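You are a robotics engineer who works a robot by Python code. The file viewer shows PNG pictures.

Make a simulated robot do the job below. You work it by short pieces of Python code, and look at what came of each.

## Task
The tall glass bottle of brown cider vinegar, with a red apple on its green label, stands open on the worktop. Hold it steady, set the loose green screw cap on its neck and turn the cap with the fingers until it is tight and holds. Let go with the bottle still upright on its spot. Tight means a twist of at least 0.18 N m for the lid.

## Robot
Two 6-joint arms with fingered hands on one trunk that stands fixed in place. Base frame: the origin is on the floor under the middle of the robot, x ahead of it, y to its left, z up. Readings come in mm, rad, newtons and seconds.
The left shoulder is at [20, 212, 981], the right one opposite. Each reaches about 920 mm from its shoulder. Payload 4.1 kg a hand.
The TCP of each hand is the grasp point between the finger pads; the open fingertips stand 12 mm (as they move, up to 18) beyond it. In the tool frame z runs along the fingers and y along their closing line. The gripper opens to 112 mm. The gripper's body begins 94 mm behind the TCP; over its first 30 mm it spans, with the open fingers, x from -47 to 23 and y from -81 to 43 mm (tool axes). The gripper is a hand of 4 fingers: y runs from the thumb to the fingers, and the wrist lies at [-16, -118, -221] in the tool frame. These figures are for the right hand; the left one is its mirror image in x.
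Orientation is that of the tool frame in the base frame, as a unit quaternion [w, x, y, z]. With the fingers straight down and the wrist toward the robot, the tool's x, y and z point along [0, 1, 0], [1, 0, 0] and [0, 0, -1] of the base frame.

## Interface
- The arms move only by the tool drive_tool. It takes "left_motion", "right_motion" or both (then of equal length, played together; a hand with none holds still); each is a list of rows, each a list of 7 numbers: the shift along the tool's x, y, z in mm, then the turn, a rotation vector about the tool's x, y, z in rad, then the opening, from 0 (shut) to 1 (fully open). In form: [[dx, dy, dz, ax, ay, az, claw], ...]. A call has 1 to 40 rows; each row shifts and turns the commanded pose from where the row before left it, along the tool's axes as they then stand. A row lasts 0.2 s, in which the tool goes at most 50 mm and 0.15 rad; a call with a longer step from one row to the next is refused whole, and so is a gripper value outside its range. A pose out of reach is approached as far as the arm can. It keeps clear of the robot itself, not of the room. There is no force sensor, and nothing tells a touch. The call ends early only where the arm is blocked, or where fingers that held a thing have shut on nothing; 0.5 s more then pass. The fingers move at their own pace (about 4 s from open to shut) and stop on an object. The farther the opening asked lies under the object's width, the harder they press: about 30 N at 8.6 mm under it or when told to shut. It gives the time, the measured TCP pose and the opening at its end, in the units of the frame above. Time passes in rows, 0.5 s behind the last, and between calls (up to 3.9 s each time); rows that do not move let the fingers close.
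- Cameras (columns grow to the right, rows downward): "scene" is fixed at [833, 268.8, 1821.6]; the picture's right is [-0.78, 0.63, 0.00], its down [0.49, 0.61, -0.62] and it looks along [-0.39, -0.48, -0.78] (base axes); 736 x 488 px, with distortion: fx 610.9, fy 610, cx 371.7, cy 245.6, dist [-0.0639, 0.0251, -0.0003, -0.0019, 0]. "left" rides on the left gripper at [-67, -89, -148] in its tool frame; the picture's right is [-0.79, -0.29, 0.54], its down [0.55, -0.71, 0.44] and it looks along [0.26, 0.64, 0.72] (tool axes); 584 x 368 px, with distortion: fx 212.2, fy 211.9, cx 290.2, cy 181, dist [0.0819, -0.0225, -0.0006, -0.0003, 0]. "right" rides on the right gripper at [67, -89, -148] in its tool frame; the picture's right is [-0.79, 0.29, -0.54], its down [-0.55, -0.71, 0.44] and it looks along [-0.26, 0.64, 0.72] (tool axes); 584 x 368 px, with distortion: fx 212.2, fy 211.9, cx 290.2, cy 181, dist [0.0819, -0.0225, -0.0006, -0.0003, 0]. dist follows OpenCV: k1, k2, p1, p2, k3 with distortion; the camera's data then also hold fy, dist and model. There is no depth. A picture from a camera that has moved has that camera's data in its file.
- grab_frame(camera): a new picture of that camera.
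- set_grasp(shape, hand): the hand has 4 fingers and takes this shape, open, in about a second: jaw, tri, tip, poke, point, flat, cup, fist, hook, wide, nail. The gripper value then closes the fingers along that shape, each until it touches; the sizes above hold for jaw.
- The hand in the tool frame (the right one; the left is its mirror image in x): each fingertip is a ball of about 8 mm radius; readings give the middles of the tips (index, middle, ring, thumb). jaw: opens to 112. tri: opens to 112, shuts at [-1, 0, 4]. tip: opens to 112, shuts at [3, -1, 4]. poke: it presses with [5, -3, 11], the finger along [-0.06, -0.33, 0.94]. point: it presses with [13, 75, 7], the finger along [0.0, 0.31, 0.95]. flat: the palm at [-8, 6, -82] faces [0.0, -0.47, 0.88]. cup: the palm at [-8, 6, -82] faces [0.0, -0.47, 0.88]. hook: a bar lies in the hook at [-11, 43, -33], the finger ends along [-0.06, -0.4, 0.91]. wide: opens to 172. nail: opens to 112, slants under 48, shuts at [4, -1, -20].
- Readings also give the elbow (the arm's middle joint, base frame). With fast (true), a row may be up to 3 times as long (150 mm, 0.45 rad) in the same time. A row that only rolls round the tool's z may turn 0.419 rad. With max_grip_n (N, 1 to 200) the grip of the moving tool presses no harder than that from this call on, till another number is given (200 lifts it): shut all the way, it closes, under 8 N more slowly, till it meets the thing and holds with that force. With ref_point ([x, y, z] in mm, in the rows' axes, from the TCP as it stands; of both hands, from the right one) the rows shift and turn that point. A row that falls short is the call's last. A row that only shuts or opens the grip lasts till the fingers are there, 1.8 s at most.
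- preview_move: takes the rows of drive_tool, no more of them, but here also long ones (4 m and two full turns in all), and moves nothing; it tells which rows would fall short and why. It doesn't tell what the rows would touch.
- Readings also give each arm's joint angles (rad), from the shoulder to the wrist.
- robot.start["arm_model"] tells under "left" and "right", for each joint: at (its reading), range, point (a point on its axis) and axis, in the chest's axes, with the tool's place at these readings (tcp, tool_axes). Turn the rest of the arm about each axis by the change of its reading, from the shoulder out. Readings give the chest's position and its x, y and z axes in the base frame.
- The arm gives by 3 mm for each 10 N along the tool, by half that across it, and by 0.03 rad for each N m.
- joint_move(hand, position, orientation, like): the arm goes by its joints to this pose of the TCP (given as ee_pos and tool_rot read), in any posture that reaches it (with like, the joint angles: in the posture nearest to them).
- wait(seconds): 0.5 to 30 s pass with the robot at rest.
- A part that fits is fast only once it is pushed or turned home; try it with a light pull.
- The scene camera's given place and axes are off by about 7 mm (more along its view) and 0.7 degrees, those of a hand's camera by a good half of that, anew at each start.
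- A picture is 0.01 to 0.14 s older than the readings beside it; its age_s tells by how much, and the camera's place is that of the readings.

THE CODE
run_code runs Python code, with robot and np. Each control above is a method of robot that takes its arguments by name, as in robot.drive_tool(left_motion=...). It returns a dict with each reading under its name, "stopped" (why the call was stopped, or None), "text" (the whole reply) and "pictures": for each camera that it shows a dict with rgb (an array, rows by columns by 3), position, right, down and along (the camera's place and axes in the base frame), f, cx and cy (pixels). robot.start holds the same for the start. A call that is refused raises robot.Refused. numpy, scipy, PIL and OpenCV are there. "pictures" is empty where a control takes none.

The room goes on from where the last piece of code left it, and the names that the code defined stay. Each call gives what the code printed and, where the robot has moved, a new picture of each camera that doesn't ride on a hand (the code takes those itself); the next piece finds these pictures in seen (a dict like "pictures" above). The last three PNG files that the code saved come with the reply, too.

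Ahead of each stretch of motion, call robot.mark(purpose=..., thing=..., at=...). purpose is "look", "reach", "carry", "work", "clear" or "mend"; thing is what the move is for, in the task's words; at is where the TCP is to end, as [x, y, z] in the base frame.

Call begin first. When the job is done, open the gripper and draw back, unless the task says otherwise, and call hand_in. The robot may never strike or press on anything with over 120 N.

Request:
begin()

```text
The code runs in /workdir/runs/start0.
time_s: 0.0
left_ee_pos: [380.1, 97.3, 1233.0]
left_tool_rot: [0.0, 0.756, 0.655, 0.0]
left_gripper_width: 111.3
left_shape: jaw
left_fingertips: [[-12.7, 63.6, 4.4], [10.7, 63.3, 4.1], [34.1, 64.2, -0.2], [0.2, -64.2, 2.6]]
left_joint angles: [-0.916, 0.042, 0.0, 1.627, -0.665, 1.283, 0.792]
left_elbow: [53.7, 299.1, 1344.0]
right_ee_pos: [334.5, -205.9, 1306.0]
right_tool_rot: [0.0, 0.755, 0.655, 0.0]
right_gripper_width: 111.6
right_shape: jaw
right_fingertips: [[12.6, 62.8, 4.1], [-11.5, 63.5, 4.1], [-33.8, 64.5, -0.1], [0.1, -64.3, 1.9]]
right_joint angles: [-0.946, -0.061, 0.0, 1.417, -0.764, 1.663, 0.846]
right_elbow: [26.7, -329.9, 1335.8]
chest position: [-0.2, 1.0, 980.7]
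chest axes: [[1.0, 0.0, 0.0], [0.0, 1.0, 0.0], [0.0, 0.0, 1.0]]
at 0 s; pictures: scene
```

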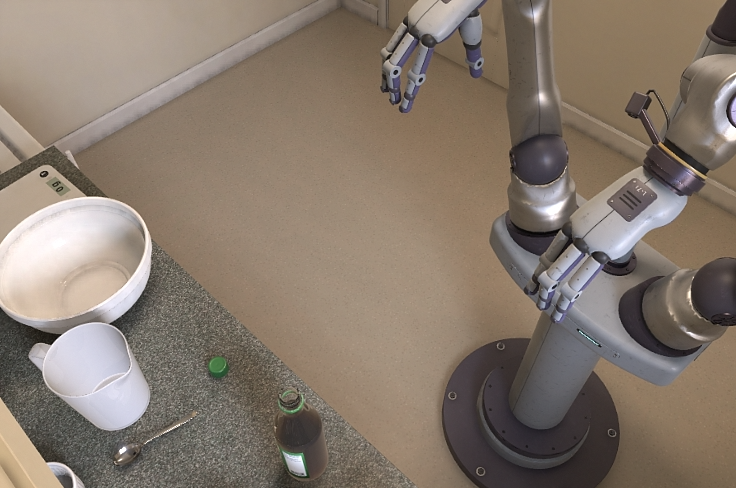

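```python
import numpy as np, cv2, json
from PIL import Image
print(robot.start.keys())
print(robot.start['arm_model'])
P={}
for c in ['scene','left','right']:
    r=robot.grab_frame(camera=c)
    print(r.keys())
    p=r['pictures'][c]; P[c]=p
    print(c,{k:v for k,v in p.items() if k!='rgb'})
    im=Image.fromarray(p['rgb']); im.resize((im.width*2,im.height*2),Image.LANCZOS).save(c+'0.png')
```

```text
dict_keys(['stopped', 'text', 'time_s', 'left_ee_pos', 'left_tool_rot', 'left_gripper_width', 'left_shape', 'left_fingertips', 'left_joint angles', 'left_elbow', 'right_ee_pos', 'right_tool_rot', 'right_gripper_width', 'right_shape', 'right_fingertips', 'right_joint angles', 'right_elbow', 'chest position', 'chest axes', 'pictures', 'arm_model'])
{'left': {'at': [-0.91595, 0.04206, 0.0, 1.62734, -0.66427, 1.28247, 0.79203], 'range': [[-2.25147, 2.25147], [-1.46608, 2.05949], [0.0, 0.0], [0.03491, 2.56563], [-2.86234, 2.86234], [-2.00713, 2.00713], [-3.00197, 3.00197]], 'point': [[20.0, 156.6, -151.4], [20.0, 211.9, 0.0], [22.9, 246.7, 106.1], [51.6, 300.2, 362.0], [108.3, 240.3, 413.0], [265.4, 130.8, 473.8], [307.1, 124.9, 417.9]], 'axis': [[0.0, 0.3429, 0.9394], [0.7932, 0.5721, -0.2088], [0.0, 0.0, 0.0], [0.7932, 0.5721, -0.2088], [-0.606, 0.7752, -0.1782], [0.6615, 0.6156, 0.4284], [-0.5958, 0.0846, 0.7987]], 'slides': [False, False, False, False, False, False, False], 'tcp': [380.1, 97.8, 252.4], 'tool_axes': [[0.1404, 0.9901, 0.0], [0.9901, -0.1404, 0.0], [0.0, 0.0, -1.0]]}, 'right': {'at': [-0.94684, -0.06056, 0.0, 1.41721, -0.76498, 1.664, 0.84683], 'range': [[-2.25147, 2.25147], [-1.46608, 2.05949], [0.0, 0.0], [0.03491, 2.56563], [-2.86234, 2.86234], [-2.00713, 2.00713], [-3.00197, 3.00197]], 'point': [[20.0, -156.6, -151.4], [20.0, -211.9, 0.0], [16.0, -255.3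, 102.8], [28.0, -329.6, 354.9], [74.8, -287.3, 428.5], [215.1, -205.3, 546.7], [256.8, -211.2, 490.8]], 'axis': [[0.0, 0.3429, -0.9394], [-0.8116, 0.5489, 0.2004], [0.0, 0.0, 0.0], [-0.8116, 0.5489, 0.2004], [0.5709, 0.672, 0.4716], [-0.4995, 0.7402, -0.4501], [0.5956, -0.0839, -0.7989]], 'slides': [False, False, False, False, False, False, False], 'tcp': [334.3, -205.4, 325.3], 'tool_axes': [[0.1405, 0.9901, 0.0007], [0.9901, -0.1405, -0.0004], [-0.0003, 0.0008, -1.0]]}}
dict_keys(['stopped', 'text', 'taken', 'pictures'])
scene {'position': array([ 833. ,  268.8, 1821.6]), 'right': array([-0.7756,  0.6312,  0.    ]), 'down': array([ 0.4943,  0.6074, -0.6219]), 'along': array([-0.3925, -0.4824, -0.7831]), 'f': 610.9, 'cx': 371.7, 'cy': 245.6, 'fy': 610.0, 'dist': array([-0.0639,  0.0251, -0.0003, -0.0019,  0.    ]), 'model': 'radial', 'age_s': 0.097}
dict_keys(['stopped', 'text', 'taken', 'pictures'])
left {'position': array([ 280.8,   43.5, 1381.6]), 'right': array([-0.3953, -0.7449, -0.5374]), 'down': array([-0.6248,  0.647 , -0.4372]), 'along': array([ 0.6734,  0.163 , -0.7212]), 'f': 212.2, 'cx': 290.2, 'cy': 181.0, 'fy': 211.9, 'dist': array([ 0.0819, -0.0225, -0.0006, -0.0003,  0.    ]), 'model': 'radial', 'age_s': 0.028}
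dict_keys(['stopped', 'text', 'taken', 'pictures'])
right {'position': array([ 252.7, -128.1, 1454.1]), 'right': array([ 0.1733, -0.8248,  0.5383]), 'down': array([-0.781 , -0.4481, -0.435 ]), 'along': array([ 0.6   , -0.345 , -0.7218]), 'f': 212.2, 'cx': 290.2, 'cy': 181.0, 'fy': 211.9, 'dist': array([ 0.0819, -0.0225, -0.0006, -0.0003,  0.    ]), 'model': 'radial', 'age_s': 0.031}
at 0 s; pictures: scene0.png, left0.png, right0.png
```

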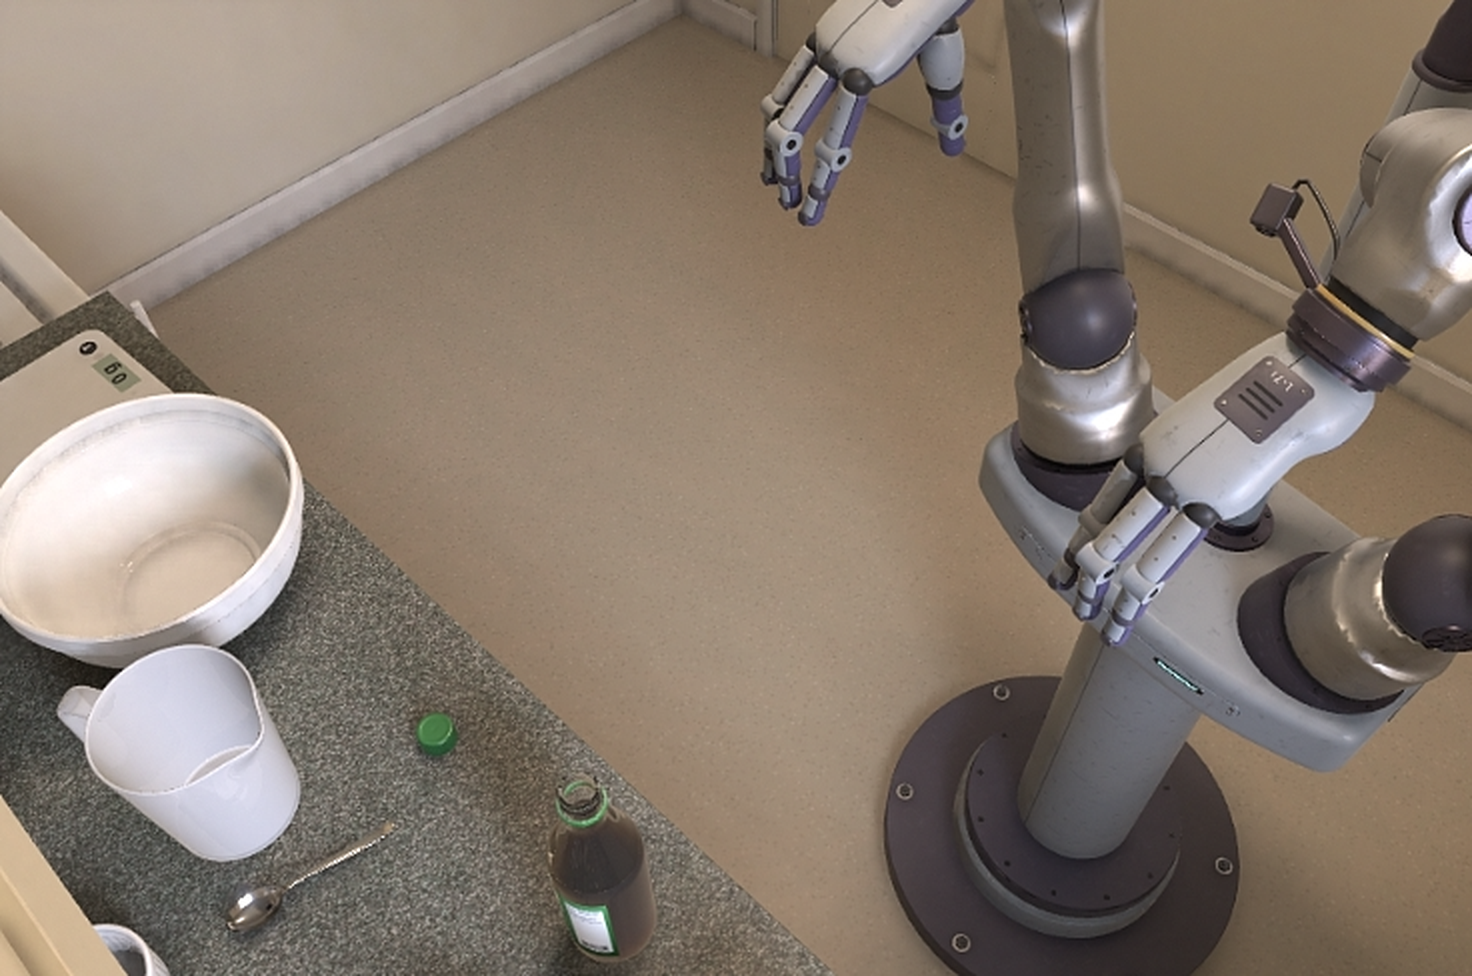

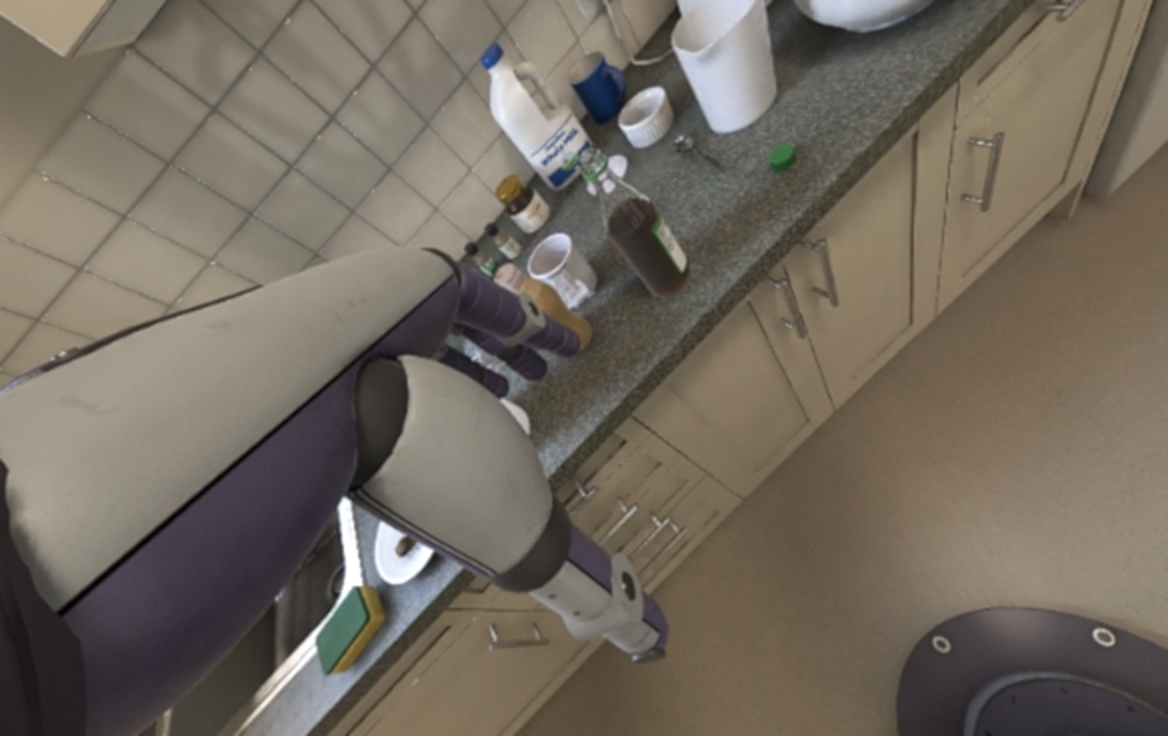

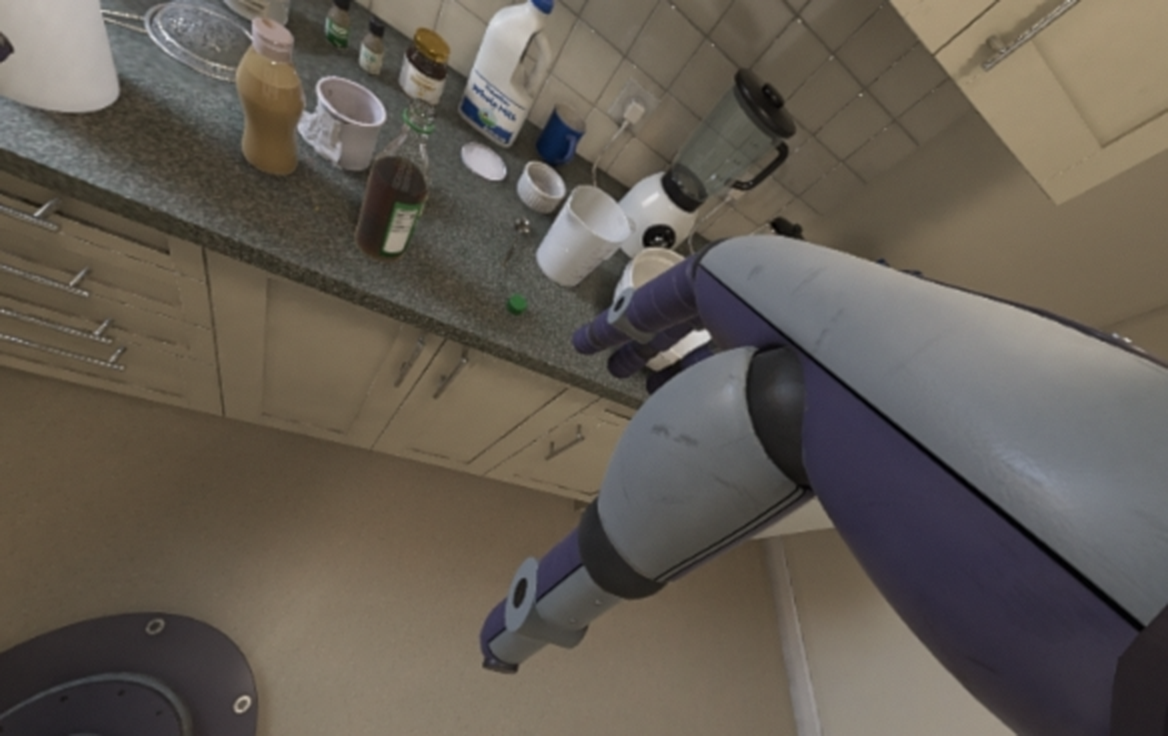

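```python
from scipy.spatial.transform import Rotation as Rot
def K(p): return np.array([[p['f'],0,p['cx']],[0,p['fy'],p['cy']],[0,0,1.]])
def Rc(p):
    R=np.array([p['right'],p['down'],p['along']]).T
    U,_,V=np.linalg.svd(R); return U@V
def ray(p,uv):
    n=cv2.undistortPointsIter(np.array([[uv]],float),K(p),p['dist'],None,None,(3,100,1e-9))[0,0]
    d=Rc(p)@np.array([n[0],n[1],1]); return np.array(p['position'],float),d/np.linalg.norm(d)
def proj(p,X):
    X=np.atleast_2d(np.array(X,float)); Xc=(X-p['position'])@Rc(p)
    return cv2.projectPoints(Xc,np.zeros(3),np.zeros(3),K(p),p['dist'])[0][:,0]
def tri(obs):
    A=np.zeros((3,3));b=np.zeros(3);rs=[]
    for p,uv in obs:
        o,d=ray(p,uv);M=np.eye(3)-np.outer(d,d);A+=M;b+=M@o;rs.append((o,M))
    X=np.linalg.solve(A,b); return X,[np.linalg.norm(M@(X-o)).round(1) for o,M in rs]
def onz(p,uv,z):
    o,d=ray(p,uv); return o+d*(z-o[2])/d[2]
def crop(p,x0,y0,x1,y1,s,name=None,pts=None,grid=10):
    im=cv2.resize(np.ascontiguousarray(p['rgb'][y0:y1,x0:x1]),None,fx=s,fy=s,interpolation=cv2.INTER_CUBIC)
    for x in range((x0//grid+1)*grid,x1,grid):
        X=int((x-x0+.5)*s); cv2.line(im,(X,0),(X,6),(255,255,0),1); cv2.putText(im,str(x),(X-10,17),0,0.33,(255,255,0),1)
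    for y in range((y0//grid+1)*grid,y1,grid):
        Y=int((y-y0+.5)*s); cv2.line(im,(0,Y),(6,Y),(255,255,0),1); cv2.putText(im,str(y),(7,Y+4),0,0.33,(255,255,0),1)
    if pts is not None:
        for u,v in pts: cv2.circle(im,(int(round((u-x0+.5)*s)),int(round((v-y0+.5)*s))),1,(255,0,0),-1)
    if name: Image.fromarray(im).save(name)
    return im
crop(P['scene'],190,340,350,488,7,'a.png')
crop(P['left'],270,55,420,160,8,'b.png')
crop(P['right'],165,35,280,170,8,'c.png')
```

```text
at 0 s; pictures: a.png, b.png, c.png
```

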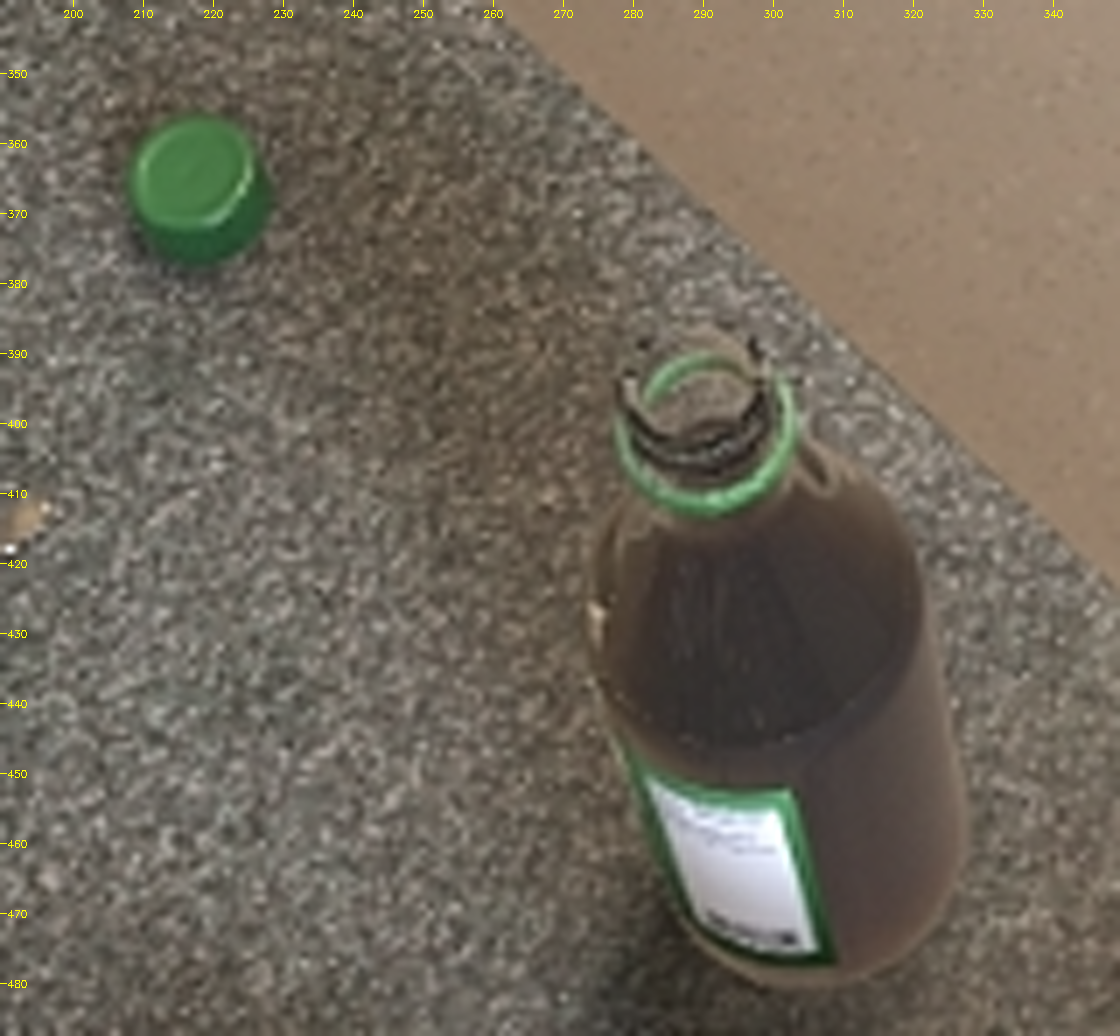

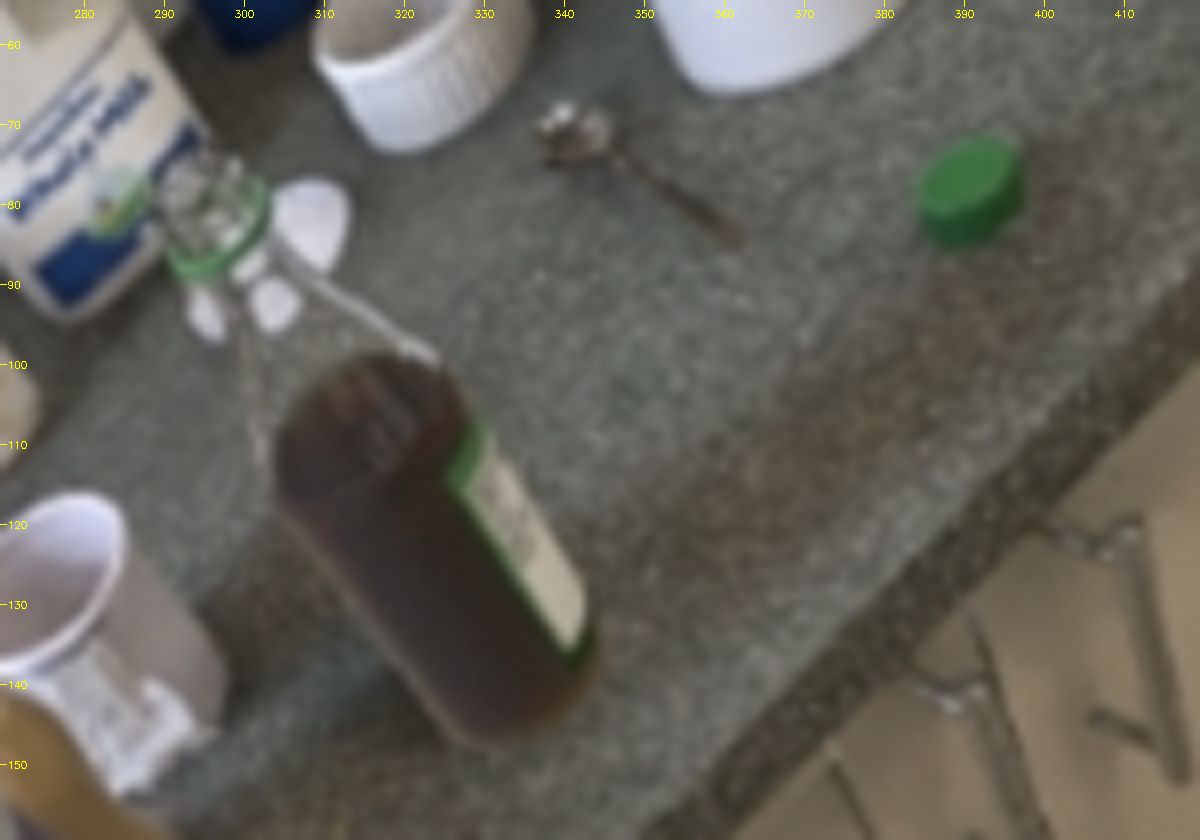

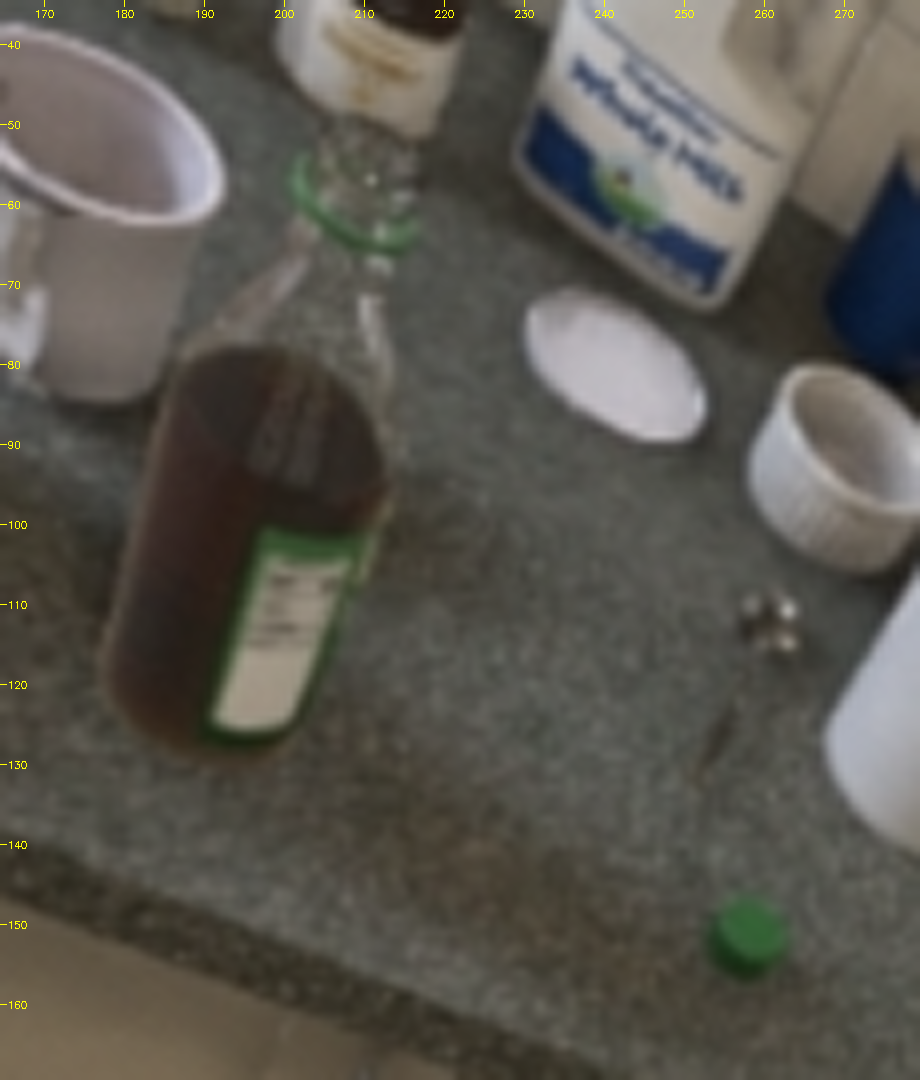

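```python
S,L,R_=P['scene'],P['left'],P['right']
def green_c(p,x0,y0,x1,y1):
    a=p['rgb'][y0:y1,x0:x1].astype(float); g=(a[...,1]-(a[...,0]+a[...,2])/2)/(a.sum(2)/3+1)
    m=g>0.3; ys,xs=np.nonzero(m); return xs.mean()+x0,ys.mean()+y0,m.sum()
print(green_c(S,200,350,235,385),green_c(L,378,66,404,90),green_c(R_,248,142,268,162))
print('cap',tri([(S,(218.2,366.6)),(L,(390.8,78.3)),(R_,(257.9,151.7))]))
print('ring',tri([(S,(290.5,401.6)),(L,(296.6,82.6)),(R_,(208.8,59.2))]))
print('cap LR',tri([(L,(390.8,78.3)),(R_,(257.9,151.7))]))
print('ring LR',tri([(L,(296.6,82.6)),(R_,(208.8,59.2))]))
print('spoon end',tri([(S,(196.5,413.5)),(L,(362,85)),(R_,(251.5,132.5))]))
print('spoon bowl',tri([(S,(127,454)),(L,(341,71.5)),(R_,(261,112))]))
print('label corner',tri([(L,(325.5,114.5)),(R_,(197,101))]),tri([(L,(341,138.5)),(R_,(190,126))]))
print('sauce top',tri([(L,(253.5,137)),(R_,(136,15))]))
print('mug rim',tri([(L,(275,128)),(R_,(175.5,50))]))
```

```text
(np.float64(217.82335329341316), np.float64(366.67664670658684), np.int64(334)) (np.float64(390.9130434782609), np.float64(78.68115942028986), np.int64(138)) (np.float64(257.9178082191781), np.float64(151.93150684931507), np.int64(73))
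cap (array([ 736.60715755, -239.85239888,  932.94983639]), [np.float64(1.2), np.float64(4.2), np.float64(4.7)])
ring (array([ 714.38731939,  -28.7197302 , 1133.60936262]), [np.float64(1.9), np.float64(2.1), np.float64(2.5)])
cap LR (array([ 733.61141195, -238.16127127,  935.5933633 ]), [np.float64(4.4), np.float64(4.4)])
ring LR (array([ 713.24541199,  -27.8661565 , 1133.83546813]), [np.float64(2.1), np.float64(2.1)])
spoon end (array([ 804.11853998, -195.65207306,  926.34348151]), [np.float64(0.3), np.float64(3.9), np.float64(3.7)])
spoon bowl (array([ 916.11685168, -198.41382762,  934.10457099]), [np.float64(1.7), np.float64(3.4), np.float64(3.7)])
label corner (array([ 677.74160616,  -37.14138068, 1044.2667551 ]), [np.float64(3.1), np.float64(3.1)]) (array([681.40551314, -38.55749046, 944.40208637]), [np.float64(2.4), np.float64(2.4)])
sauce top (array([ 744.096801  ,  127.49276457, 1095.70731937]), [np.float64(0.7), np.float64(0.7)])
mug rim (array([ 831.96283429,   78.91127194, 1011.98747506]), [np.float64(0.2), np.float64(0.2)])
at 0 s; pictures: none, as the robot has not moved
```

```python
from scipy.optimize import least_squares
AM=robot.start['arm_model']; CH=np.array([0,0,981.])
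def fk(h,q,full=False):
    m=AM[h]; R=np.eye(3); t=np.zeros(3); pts=[]
    for i in range(7):
        p=np.array(m['point'][i]); a=np.array(m['axis'][i]); pts.append(R@p+t+CH)
        if np.linalg.norm(a)<.5: continue
        Ri=Rot.from_rotvec(a/np.linalg.norm(a)*(q[i]-m['at'][i])).as_matrix()
        t=t+R@(p-Ri@p); R=R@Ri
    T0=np.array(m['tool_axes']).T; U,_,V=np.linalg.svd(T0); T0=U@V
    out=(R@np.array(m['tcp'])+t+CH,R@T0)
    return out+(np.array(pts),) if full else out
IDX=[0,1,3,4,5,6]
def ik(h,pos,R,q0):
    rg=np.array(AM[h]['range'])[IDX]
    def mk(x): q=np.zeros(7); q[IDX]=x; return q
    def f(x):
        p,Rr=fk(h,mk(x)); return np.r_[p-pos,200*Rot.from_matrix(Rr@R.T).as_rotvec()]
    s=least_squares(f,np.clip(np.array(q0)[IDX],rg[:,0]+1e-3,rg[:,1]-1e-3),bounds=(rg[:,0],rg[:,1]))
    return mk(s.x),np.linalg.norm(s.fun)
def q2R(q): return Rot.from_quat([q[1],q[2],q[3],q[0]]).as_matrix()
def R2q(R): x=Rot.from_matrix(R).as_quat(); return [x[3],x[0],x[1],x[2]]
np.set_printoptions(precision=3,suppress=True,linewidth=160)
for e in [0.035,0.1,0.2,0.3,0.4,0.6,1.0,1.417]:
    q=np.array(AM['right']['at']); q[3]=e; pts=fk('right',q,True)[2]; print(e,np.linalg.norm(pts[5]-pts[1]))
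def side(yaw,th,xup):
    yaw,th=np.radians(yaw),np.radians(th)
    h=np.array([np.cos(yaw),np.sin(yaw),0]); up=np.array([0,0,1.])
    z=h*np.cos(th)-up*np.sin(th); x=(h*np.sin(th)+up*np.cos(th))*(1 if xup else -1)
    return np.array([x,np.cross(z,x),z]).T
neck=np.array([714,-29,1150.])
for xup in (1,0):
  for th in (30,40,50):
    print('xup',xup,'th',th)
    c=15+(35 if xup else -35)
    q=ik('right',neck,side(c,th,xup),AM['right']['at'])[0]
    for yaw in range(c-60,c+61,15):
        qq,e=ik('right',neck,side(yaw,th,xup),q)
        if e<1: print('  ',yaw,qq[IDX].round(2),fk('right',qq,True)[2][5].round())
```

```text
0.035 658.0566161722761
0.1 661.2991075349544
0.2 664.9506068943793
0.3 666.973343543124
0.4 667.3619594492424
0.6 663.2370431538078
1.0 635.6223135334841
1.417 580.5411946537431
xup 1 th 30
   -10 [-0.68  1.23  0.54 -1.43  1.6   2.79] [ 538.  122. 1246.]
   80 [-0.11  0.66  1.29 -2.23 -0.43  2.94] [ 563. -205. 1246.]
xup 1 th 40
   5 [-0.66  0.97  0.92 -1.32  1.38  2.67] [ 524.   73. 1280.]
   20 [-0.6   0.77  1.27 -1.39  1.07  2.68] [ 504.   20. 1280.]
   35 [-0.53  0.66  1.43 -1.44  0.77  2.58] [ 499.  -36. 1280.]
   50 [-0.44  0.6   1.47 -1.35  0.49  2.33] [ 508.  -91. 1280.]
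   65 [-0.41  0.62  1.3  -0.66  0.37  1.49] [ 531. -142. 1280.]
   80 [-0.34  0.73  0.89  0.07  0.67  0.64] [ 566. -186. 1280.]
xup 1 th 50
   20 [-0.63  0.9   0.91 -1.16  1.25  2.3 ] [ 528.   29. 1309.]
   35 [-0.57  0.76  1.15 -1.15  0.96  2.18] [ 519.  -21. 1309.]
   50 [-0.51  0.69  1.21 -1.    0.73  1.88] [ 524.  -72. 1309.]
   65 [-0.46  0.7   1.08 -0.61  0.65  1.33] [ 541. -119. 1309.]
   80 [-0.39  0.8   0.73 -0.14  0.84  0.72] [ 571. -161. 1309.]
xup 0 th 30
   -65 [-0.66  1.04  0.81 -1.42  1.14  0.2 ] [ 529.   87. 1275.]
   -50 [-0.6   0.81  1.24 -1.54  0.83  0.31] [ 506.   36. 1275.]
   -35 [-0.52  0.67  1.43 -1.65  0.52  0.3 ] [ 496.  -21. 1275.]
   -20 [-0.44  0.6   1.5  -1.61  0.21  0.12] [ 501.  -77. 1275.]
   -5 [-0.25  0.6   1.37 -2.43 -0.27  0.75] [ 521. -131. 1275.]
   10 [-0.17  0.66  1.23 -2.3  -0.61  0.5 ] [ 554. -177. 1275.]
   25 [-0.09  0.82  0.87 -2.35 -1.04  0.5 ] [ 598. -214. 1275.]
xup 0 th 40
   -50 [-0.61  0.84  1.04 -1.21  0.84  0.08] [ 521.   17. 1305.]
   -35 [-0.56  0.72  1.21 -1.09  0.58 -0.14] [ 516.  -35. 1305.]
   -20 [-0.52  0.68  1.16 -0.58  0.48 -0.78] [ 524.  -86. 1305.]
   -5 [-0.45  0.71  0.91  0.02  0.68 -1.5 ] [ 545. -133. 1305.]
   10 [-0.36  0.84  0.54  0.32  1.06 -1.85] [ 578. -173. 1305.]
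xup 0 th 50
   -50 [-0.61  0.93  0.72 -0.87  0.97 -0.19] [ 540.   -6. 1330.]
   -35 [-0.57  0.82  0.84 -0.64  0.81 -0.51] [ 540.  -51. 1330.]
   -20 [-0.51  0.82  0.73 -0.27  0.85 -1.  ] [ 552.  -96. 1330.]
   -5 [-0.44  1.    0.22  0.04  1.23 -1.4 ] [ 575. -135. 1330.]
at 0 s; pictures: none, as the robot has not moved
```

```python
robot.mark(purpose="reach",thing="green screw cap",at=[737,-240,938])
r=robot.set_grasp(shape='tip',hand='right'); print(r['text'])
st=r
P1={c:robot.grab_frame(camera=c)['pictures'][c] for c in ['scene','right']}
crop(P1['scene'],360,0,510,130,7,'a.png')
crop(P1['right'],0,0,584,368,2,'b.png',grid=50)
```

```text
time_s: 0.9
left_ee_pos: [380.1, 97.3, 1233.0]
left_tool_rot: [0.0, 0.756, 0.655, 0.0]
left_gripper_width: 111.3
left_shape: jaw
left_fingertips: [[-12.7, 63.6, 4.4], [10.7, 63.3, 4.1], [34.1, 64.2, -0.2], [0.2, -64.2, 2.6]]
left_joint angles: [-0.916, 0.042, 0.0, 1.627, -0.665, 1.283, 0.792]
left_elbow: [53.7, 299.1, 1344.0]
right_ee_pos: [334.5, -205.9, 1306.0]
right_tool_rot: [0.0, 0.755, 0.655, 0.0]
right_gripper_width: 111.9
right_shape: tip
right_fingertips: [[12.6, 62.8, 4.1], [-11.2, -15.5, -32.6], [-27.9, -18.0, -36.7], [0.1, -64.3, 1.9]]
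right_joint angles: [-0.948, -0.061, 0.0, 1.417, -0.764, 1.665, 0.846]
right_elbow: [26.7, -329.9, 1335.8]
chest position: [-0.2, 1.0, 980.7]
chest axes: [[1.0, 0.0, 0.0], [0.0, 1.0, 0.0], [0.0, 0.0, 1.0]]
at 1 s; pictures: scene, a.png, b.png
```

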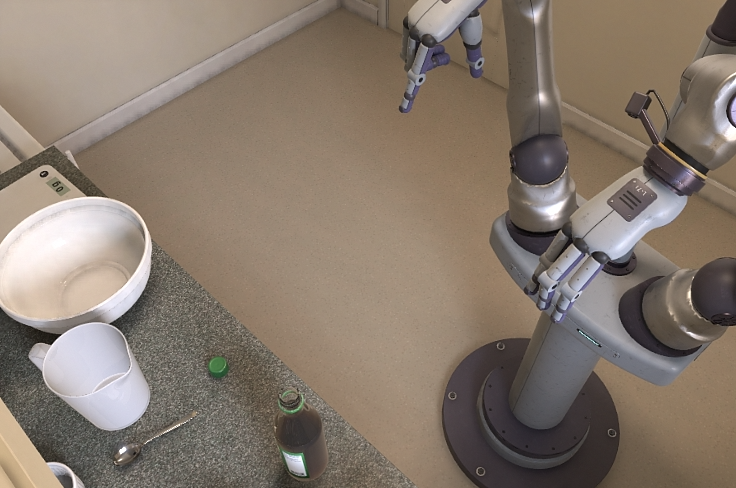

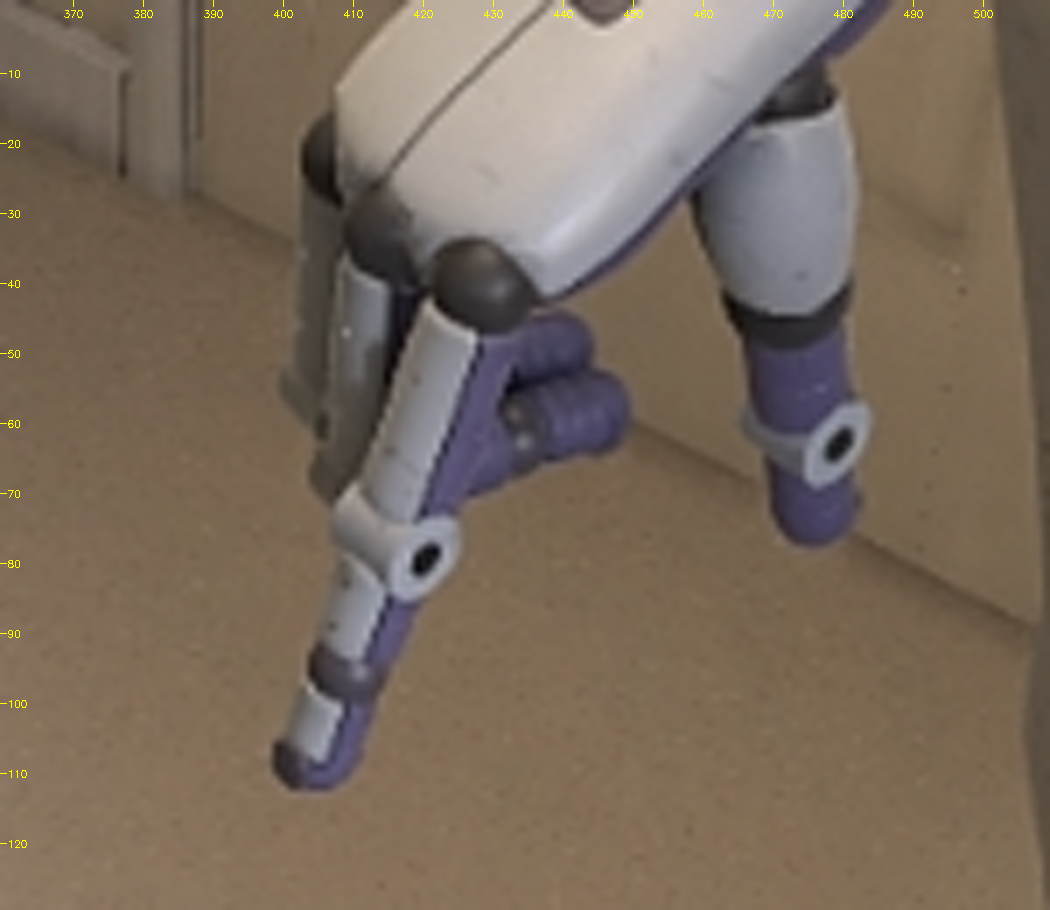

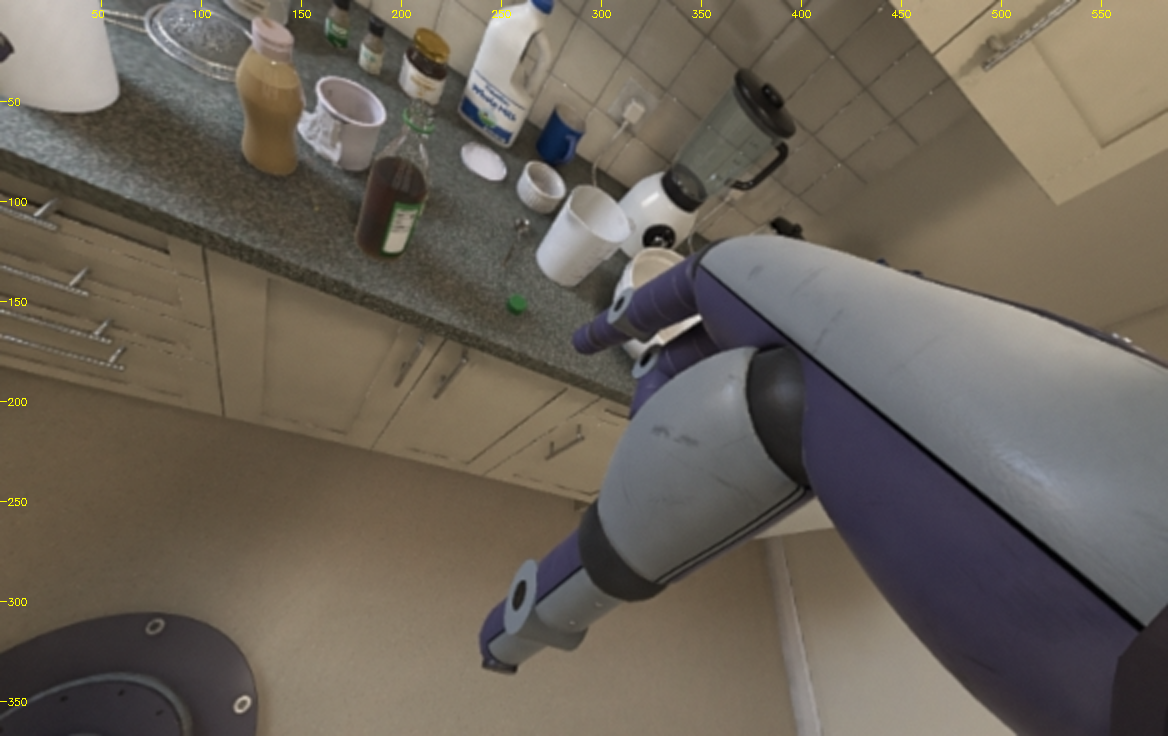

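```python
def circ(c,r,n=40):
    a=np.linspace(0,2*np.pi,n,endpoint=False); return np.c_[c[0]+r*np.cos(a),c[1]+r*np.sin(a),np.full(n,c[2])]
print('edge',[onz(S,uv,925).round() for uv in [(263,341),(349,421),(150,237),(410,482)]])
print('edge L',[onz(L,uv,925).round() for uv in [(350,158),(419,86)]],'R',[onz(R_,uv,925).round() for uv in [(166,139),(240,169)]])
print('bowl rim',[onz(S,uv,1035).round() for uv in [(151,245),(90,197),(50,325),(120,297)]])
print('jug base',[onz(S,uv,925).round() for uv in [(149,395),(115,429)]])
capS=onz(S,(218.2,366.6),933); print(capS)
bS=onz(S,(290.5,401.6),1133.6); print(bS)
pts=np.vstack([circ(capS+[0,0,8],15),circ(capS-[0,0,8],15),circ(bS,15.5),circ(bS+[0,0,17],12.5),circ([bS[0],bS[1],930],34,80),circ([bS[0],bS[1],1058],33,80)])
crop(S,190,340,350,488,7,'a.png',proj(S,pts))
def pinchR(yaw,th,ax=(9,46,0)):
    a=np.array(ax,float);a/=np.linalg.norm(a); z=np.array([0,0,1.]);z-=a*(z@a);z/=np.linalg.norm(z)
    F=np.array([np.cross(a,z),a,z]).T
    return side(yaw,th,0)@F.T
pc=np.array([4.5,0,6])
for th in (32,36,40,44):
    print('th',th)
    q=ik('right',neck,pinchR(-45,th),[-0.56,0.72,0,1.21,-1.09,0.58,-0.14])[0]
    for yaw in range(-75,30,10):
        Rr=pinchR(yaw,th); qq,e=ik('right',neck-Rr@pc,Rr,q)
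        if e<1: print('  ',yaw,qq[IDX].round(2),fk('right',qq,True)[2][[3,5]].round().tolist()); q=qq
for yaw in (-40,-30,-20,-10,0):
    qq,e=ik('left',np.array([714,-29,1012.]),side(yaw,0,0),[-0.5,0.3,0,1.8,0.5,0.3,-1])
    print(yaw,qq[IDX].round(2),round(e,1),fk('left',qq,True)[2][[3,5]].round().tolist())
```

```text
edge [array([ 653., -240.,  925.]), array([627., -39., 925.]), array([ 698., -567.,  925.]), array([616.,  90., 925.])]
edge L [array([630., -20., 925.]), array([ 665., -254.,  925.])] R [array([618., -10., 925.]), array([ 640., -209.,  925.])]
bowl rim [array([ 721., -447., 1035.]), array([ 757., -617., 1035.]), array([ 912., -403., 1035.]), array([ 806., -383., 1035.])]
jug base [array([ 848., -271.,  925.]), array([ 915., -253.,  925.])]
[ 736.91  -241.108  933.   ]
[ 714.788  -30.7   1133.6  ]
th 32
   -65 [-0.66  1.03  0.87 -1.53  1.17  0.46] [[287.0, -72.0, 1203.0], [523.0, 96.0, 1269.0]]
   -55 [-0.63  0.86  1.18 -1.63  0.97  0.58] [[267.0, -118.0, 1245.0], [505.0, 61.0, 1269.0]]
   -45 [-0.58  0.74  1.37 -1.73  0.77  0.63] [[253.0, -155.0, 1267.0], [492.0, 23.0, 1269.0]]
   -35 [-0.51  0.66  1.48 -1.86  0.56  0.67] [[243.0, -187.0, 1280.0], [486.0, -16.0, 1269.0]]
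   -25 [-0.43  0.6   1.53 -2.01  0.33  0.72] [[238.0, -216.0, 1285.0], [488.0, -56.0, 1269.0]]
   -15 [-0.33  0.57  1.5  -2.35  0.07  0.94] [[240.0, -242.0, 1282.0], [496.0, -95.0, 1269.0]]
   -5 [-0.36  0.56  1.53 -1.44 -0.08 -0.02] [[233.0, -239.0, 1287.0], [510.0, -132.0, 1269.0]]
   5 [-0.23  0.59  1.43 -1.98 -0.37  0.4 ] [[250.0, -262.0, 1271.0], [531.0, -165.0, 1269.0]]
   15 [-0.15  0.65  1.26 -2.12 -0.65  0.48] [[271.0, -270.0, 1252.0], [558.0, -195.0, 1269.0]]
   25 [-0.09  0.76  1.01 -2.22 -0.94  0.54] [[301.0, -271.0, 1220.0], [589.0, -220.0, 1269.0]]
th 36
   -65 [-0.66  1.04  0.78 -1.44  1.17  0.41] [[288.0, -69.0, 1199.0], [527.0, 88.0, 1282.0]]
   -55 [-0.63  0.86  1.12 -1.52  0.96  0.51] [[268.0, -116.0, 1244.0], [510.0, 54.0, 1282.0]]
   -45 [-0.58  0.75  1.31 -1.6   0.75  0.54] [[254.0, -152.0, 1267.0], [498.0, 17.0, 1282.0]]
   -35 [-0.53  0.67  1.42 -1.67  0.54  0.53] [[243.0, -182.0, 1279.0], [494.0, -21.0, 1282.0]]
   -25 [-0.46  0.61  1.48 -1.7   0.33  0.47] [[237.0, -208.0, 1285.0], [495.0, -59.0, 1282.0]]
   -15 [-0.42  0.58  1.49 -1.49  0.13  0.17] [[234.0, -222.0, 1288.0], [504.0, -97.0, 1282.0]]
   -5 [-0.25  0.59  1.36 -2.42 -0.25  0.96] [[251.0, -255.0, 1272.0], [519.0, -132.0, 1282.0]]
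   5 [-0.2   0.62  1.29 -2.28 -0.47  0.75] [[261.0, -262.0, 1262.0], [540.0, -165.0, 1282.0]]
   15 [-0.14  0.69  1.12 -2.3  -0.73  0.7 ] [[283.0, -267.0, 1242.0], [566.0, -193.0, 1282.0]]
   25 [-0.1   0.82  0.84 -2.34 -1.03  0.72] [[316.0, -263.0, 1204.0], [597.0, -216.0, 1282.0]]
th 40
   -65 [-0.66  1.07  0.67 -1.34  1.17  0.33] [[291.0, -63.0, 1191.0], [531.0, 79.0, 1295.0]]
   -55 [-0.63  0.87  1.05 -1.41  0.95  0.44] [[269.0, -113.0, 1242.0], [515.0, 46.0, 1295.0]]
   -45 [-0.59  0.76  1.24 -1.45  0.75  0.43] [[255.0, -148.0, 1265.0], [505.0, 10.0, 1295.0]]
   -35 [-0.54  0.68  1.35 -1.46  0.55  0.36] [[245.0, -176.0, 1278.0], [501.0, -27.0, 1295.0]]
   -25 [-0.5   0.63  1.4  -1.34  0.36  0.16] [[238.0, -196.0, 1284.0], [504.0, -64.0, 1295.0]]
   -15 [-0.49  0.62  1.32 -0.75  0.28 -0.51] [[236.0, -200.0, 1286.0], [513.0, -99.0, 1295.0]]
   -5 [-0.46  0.65  1.09 -0.02  0.46 -1.3 ] [[247.0, -201.0, 1278.0], [529.0, -133.0, 1295.0]]
   5 [-0.39  0.7   0.88  0.3   0.7  -1.67] [[267.0, -206.0, 1262.0], [550.0, -164.0, 1295.0]]
   15 [-0.33  0.8   0.62  0.45  0.99 -1.85] [[296.0, -205.0, 1233.0], [576.0, -190.0, 1295.0]]
th 44
   -65 [-0.66  1.15  0.43 -1.22  1.22  0.19] [[300.0, -47.0, 1166.0], [535.0, 70.0, 1306.0]]
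   -55 [-0.63  0.89  0.97 -1.29  0.96  0.36] [[272.0, -109.0, 1238.0], [521.0, 37.0, 1306.0]]
   -45 [-0.6   0.78  1.15 -1.3   0.76  0.32] [[257.0, -143.0, 1262.0], [513.0, 3.0, 1306.0]]
   -35 [-0.56  0.7   1.25 -1.24  0.57  0.18] [[248.0, -169.0, 1275.0], [510.0, -33.0, 1306.0]]
   -25 [-0.53  0.66  1.27 -1.    0.43 -0.13] [[242.0, -184.0, 1281.0], [514.0, -68.0, 1306.0]]
   -15 [-0.51  0.66  1.15 -0.47  0.43 -0.74] [[244.0, -189.0, 1279.0], [524.0, -102.0, 1306.0]]
   -5 [-0.46  0.69  0.96 -0.01  0.6  -1.27] [[258.0, -193.0, 1269.0], [539.0, -134.0, 1306.0]]
   5 [-0.39  0.75  0.74  0.25  0.83 -1.58] [[280.0, -196.0, 1250.0], [560.0, -163.0, 1306.0]]
   15 [-0.33  0.9   0.38  0.39  1.16 -1.72] [[316.0, -186.0, 1208.0], [586.0, -188.0, 1306.0]]
-40 [-0.5   0.96  1.61  0.53 -1.05  0.95] 0.0 [[306.0, 128.0, 1206.0], [468.0, 23.0, 995.0]]
-30 [-0.56  1.02  1.5   0.76 -1.13  0.81] 0.0 [[304.0, 102.0, 1197.0], [463.0, -21.0, 995.0]]
-20 [-0.61  1.08  1.35  0.96 -1.23  0.67] 0.0 [[304.0, 76.0, 1182.0], [466.0, -64.0, 995.0]]
-10 [-0.64  1.17  1.16  1.11 -1.34  0.54] 0.0 [[306.0, 50.0, 1159.0], [475.0, -107.0, 995.0]]
0 [-0.66  1.28  0.91  1.23 -1.46  0.38] 0.0 [[309.0, 24.0, 1125.0], [493.0, -147.0, 995.0]]
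at 1 s; pictures: a.png
```

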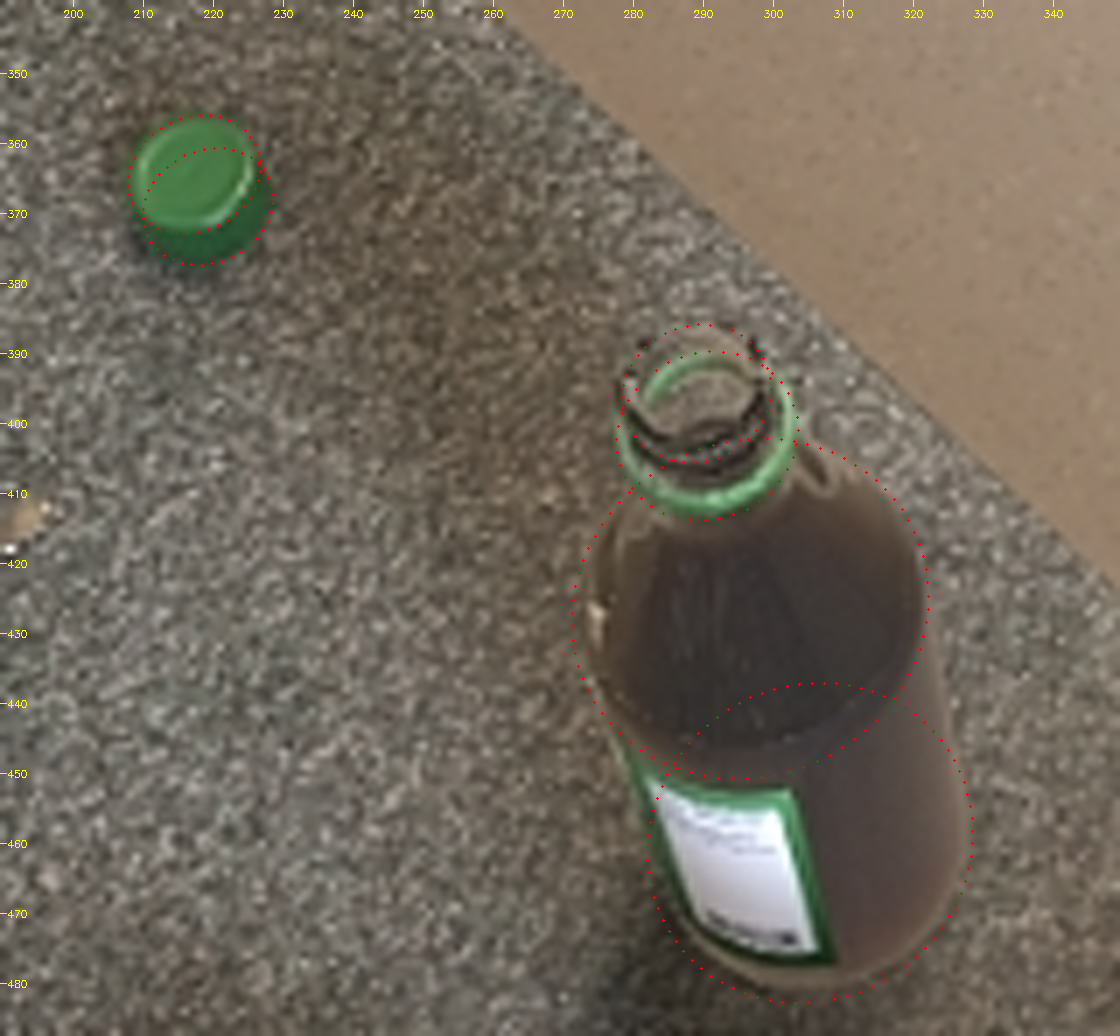

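```python
from scipy.spatial.transform import Slerp
CMD={h:[np.array(robot.start[h+'_ee_pos'],float),q2R(robot.start[h+'_tool_rot']),1.0] for h in ('left','right')}
def ease(n): 
    t=np.arange(1,n+1)/n; return t*t*(3-2*t)*0.7+0.3*t
def seg(a,b,n,via=None):
    s=ease(n); sl=Slerp([0,1],Rot.from_matrix([a[1],b[1]])); out=[]
    for u in s:
        u=min(u,1.)
        p=a[0]*(1-u)+b[0]*u if via is None else a[0]*(1-u)**2+2*u*(1-u)*np.array(via)+b[0]*u*u
        out.append([p,sl(u).as_matrix(),a[2]*(1-u)+b[2]*u])
    return out
def rows(h,poses):
    p,R,_=CMD[h]; out=[]
    for p2,R2,c in poses:
        out.append([*map(float,R.T@(p2-p)),*map(float,Rot.from_matrix(R.T@R2).as_rotvec()),float(np.clip(c,0,1))]); p,R=p2,R2
    return out
def show(r):
    print('t',r['time_s'],'stopped',r['stopped'])
    for h in ('left','right'):
        Rm=q2R(r[h+'_tool_rot']); pm=np.array(r[h+'_ee_pos'])
        print(h,'pos',pm,'err',(pm-CMD[h][0]).round(1),'rot err',Rot.from_matrix(Rm@CMD[h][1].T).as_rotvec().round(4),'w',r[h+'_gripper_width'])
        print('    tips',np.array(r[h+'_fingertips']).tolist(),'q',np.array(r[h+'_joint angles']).tolist())
def go(left=None,right=None,preview=False,**kw):
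    global st
    a={}
    if left: a['left_motion']=rows('left',left)
    if right: a['right_motion']=rows('right',right)
    if preview:
        for k,v in a.items():
            v=np.array(v); print(k,'max step',np.linalg.norm(v[:,:3],axis=1).max().round(1),np.linalg.norm(v[:,3:6],axis=1).max().round(3))
        r=robot.preview_move(**a); print(r['text']); return r
    r=robot.drive_tool(**a,**kw)
    if left: CMD['left']=list(left[-1])
    if right: CMD['right']=list(right[-1])
    st=r; show(r)
    if r['stopped']: print(r['text'])
    return r
def simq(h,poses,every=1):
    q=np.array(st[h+'_joint angles'])
    for i,(p,R,c) in enumerate(poses):
        q,e=ik(h,p,R,q)
        if i%every==0 or i==len(poses)-1: print(h,i,p.round(),q[IDX].round(2),round(e,1))
bot=np.array([714.5,-29.5,1008.]); cap=np.array([736.7,-240.3,935.])
TH=42
RL=side(-35,0,0); RR=pinchR(-40,TH)
Lpre=[bot-RL[:,2]*75,RL,1.0]
hdir=lambda y: np.array([np.cos(np.radians(y)),np.sin(np.radians(y)),0])
Rpre=[cap-RR@pc-15*hdir(-40)+[0,0,40],RR,0.5]
pl=seg(CMD['left'],Lpre,20,via=[520,85,1030]); pr=seg(CMD['right'],Rpre,20,via=[640,-215,1200])
simq('left',pl,2); simq('right',pr,2)
go(pl,pr,preview=True);
```

```text
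left 0 [ 386.   97. 1225.] [-0.9   0.03  1.68 -0.67  1.22  0.83] 0.0
left 2 [ 405.   95. 1199.] [-0.83 -0.01  1.83 -0.72  1.02  0.97] 0.0
left 4 [ 431.   91. 1164.] [-0.72 -0.03  2.03 -0.86  0.74  1.22] 0.0
left 6 [ 464.   84. 1127.] [-0.53 -0.02  2.25 -1.36  0.4   1.81] 0.0
left 8 [ 500.   76. 1091.] [-0.25  0.08  2.3  -2.53  0.29  3.  ] 3.4
left 10 [ 537.   64. 1061.] [-0.32  0.2   2.26 -2.31  0.44  3.  ] 43.0
left 12 [ 572.   51. 1038.] [-0.36  0.33  2.14 -2.12  0.49  3.  ] 80.4
left 14 [ 604.   38. 1022.] [-0.39  0.44  2.01 -1.95  0.51  3.  ] 111.1
left 16 [ 630.   26. 1013.] [-0.42  0.53  1.88 -1.8   0.53  3.  ] 133.5
left 18 [ 648.   16. 1009.] [-0.43  0.61  1.77 -1.69  0.55  3.  ] 147.5
left 19 [ 653.   14. 1008.] [-0.44  0.63  1.74 -1.66  0.56  3.  ] 151.4
right 0 [ 347. -206. 1302.] [-0.91 -0.05  1.43 -0.77  1.62  0.82] 0.0
right 2 [ 386. -208. 1287.] [-0.82 -0.01  1.45 -0.78  1.49  0.73] 0.0
right 4 [ 440. -209. 1263.] [-0.7   0.06  1.49 -0.81  1.3   0.62] 0.0
right 6 [ 499. -212. 1232.] [-0.59  0.13  1.54 -0.86  1.1   0.53] 0.0
right 8 [ 557. -215. 1193.] [-0.48  0.22  1.59 -0.96  0.88  0.48] 0.0
right 10 [ 610. -218. 1150.] [-0.38  0.3   1.66 -1.15  0.66  0.51] 0.0
right 12 [ 653. -222. 1104.] [-0.27  0.39  1.73 -1.47  0.48  0.66] 0.0
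right 14 [ 685. -225. 1059.] [-0.15  0.47  1.76 -1.94  0.36  0.95] 0.0
right 16 [ 707. -228. 1020.] [-0.05  0.55  1.73 -2.38  0.32  1.24] 0.0
right 18 [ 720. -230.  991.] [ 0.    0.61  1.69 -2.67  0.31  1.43] 0.0
right 19 [ 724. -230.  982.] [ 0.02  0.63  1.68 -2.75  0.31  1.48] 0.0
left_motion max step 25.8 0.124
right_motion max step 35.0 0.078
left hand would fall short: row 10, 11, 12, 13, 14, 15, 16, 17, 18, 19, 20 (row 10: joint 6 at its end (1 is at the shoulder); short by 26.0 mm and 0.14 rad; another posture of the arm reaches the last pose)
left fingertips at the last pose, as now bent (base frame): [[692.0, 64.0, 1020.0], [693.0, 65.0, 997.0], [690.0, 67.0, 974.0], [618.0, -39.0, 1008.0]]
right fingertips at the last pose, as now bent (base frame): [[767.0, -182.0, 980.0], [698.0, -230.0, 1010.0], [700.0, -239.0, 1025.0], [678.0, -273.0, 972.0]]
at 1 s; pictures: scene
```

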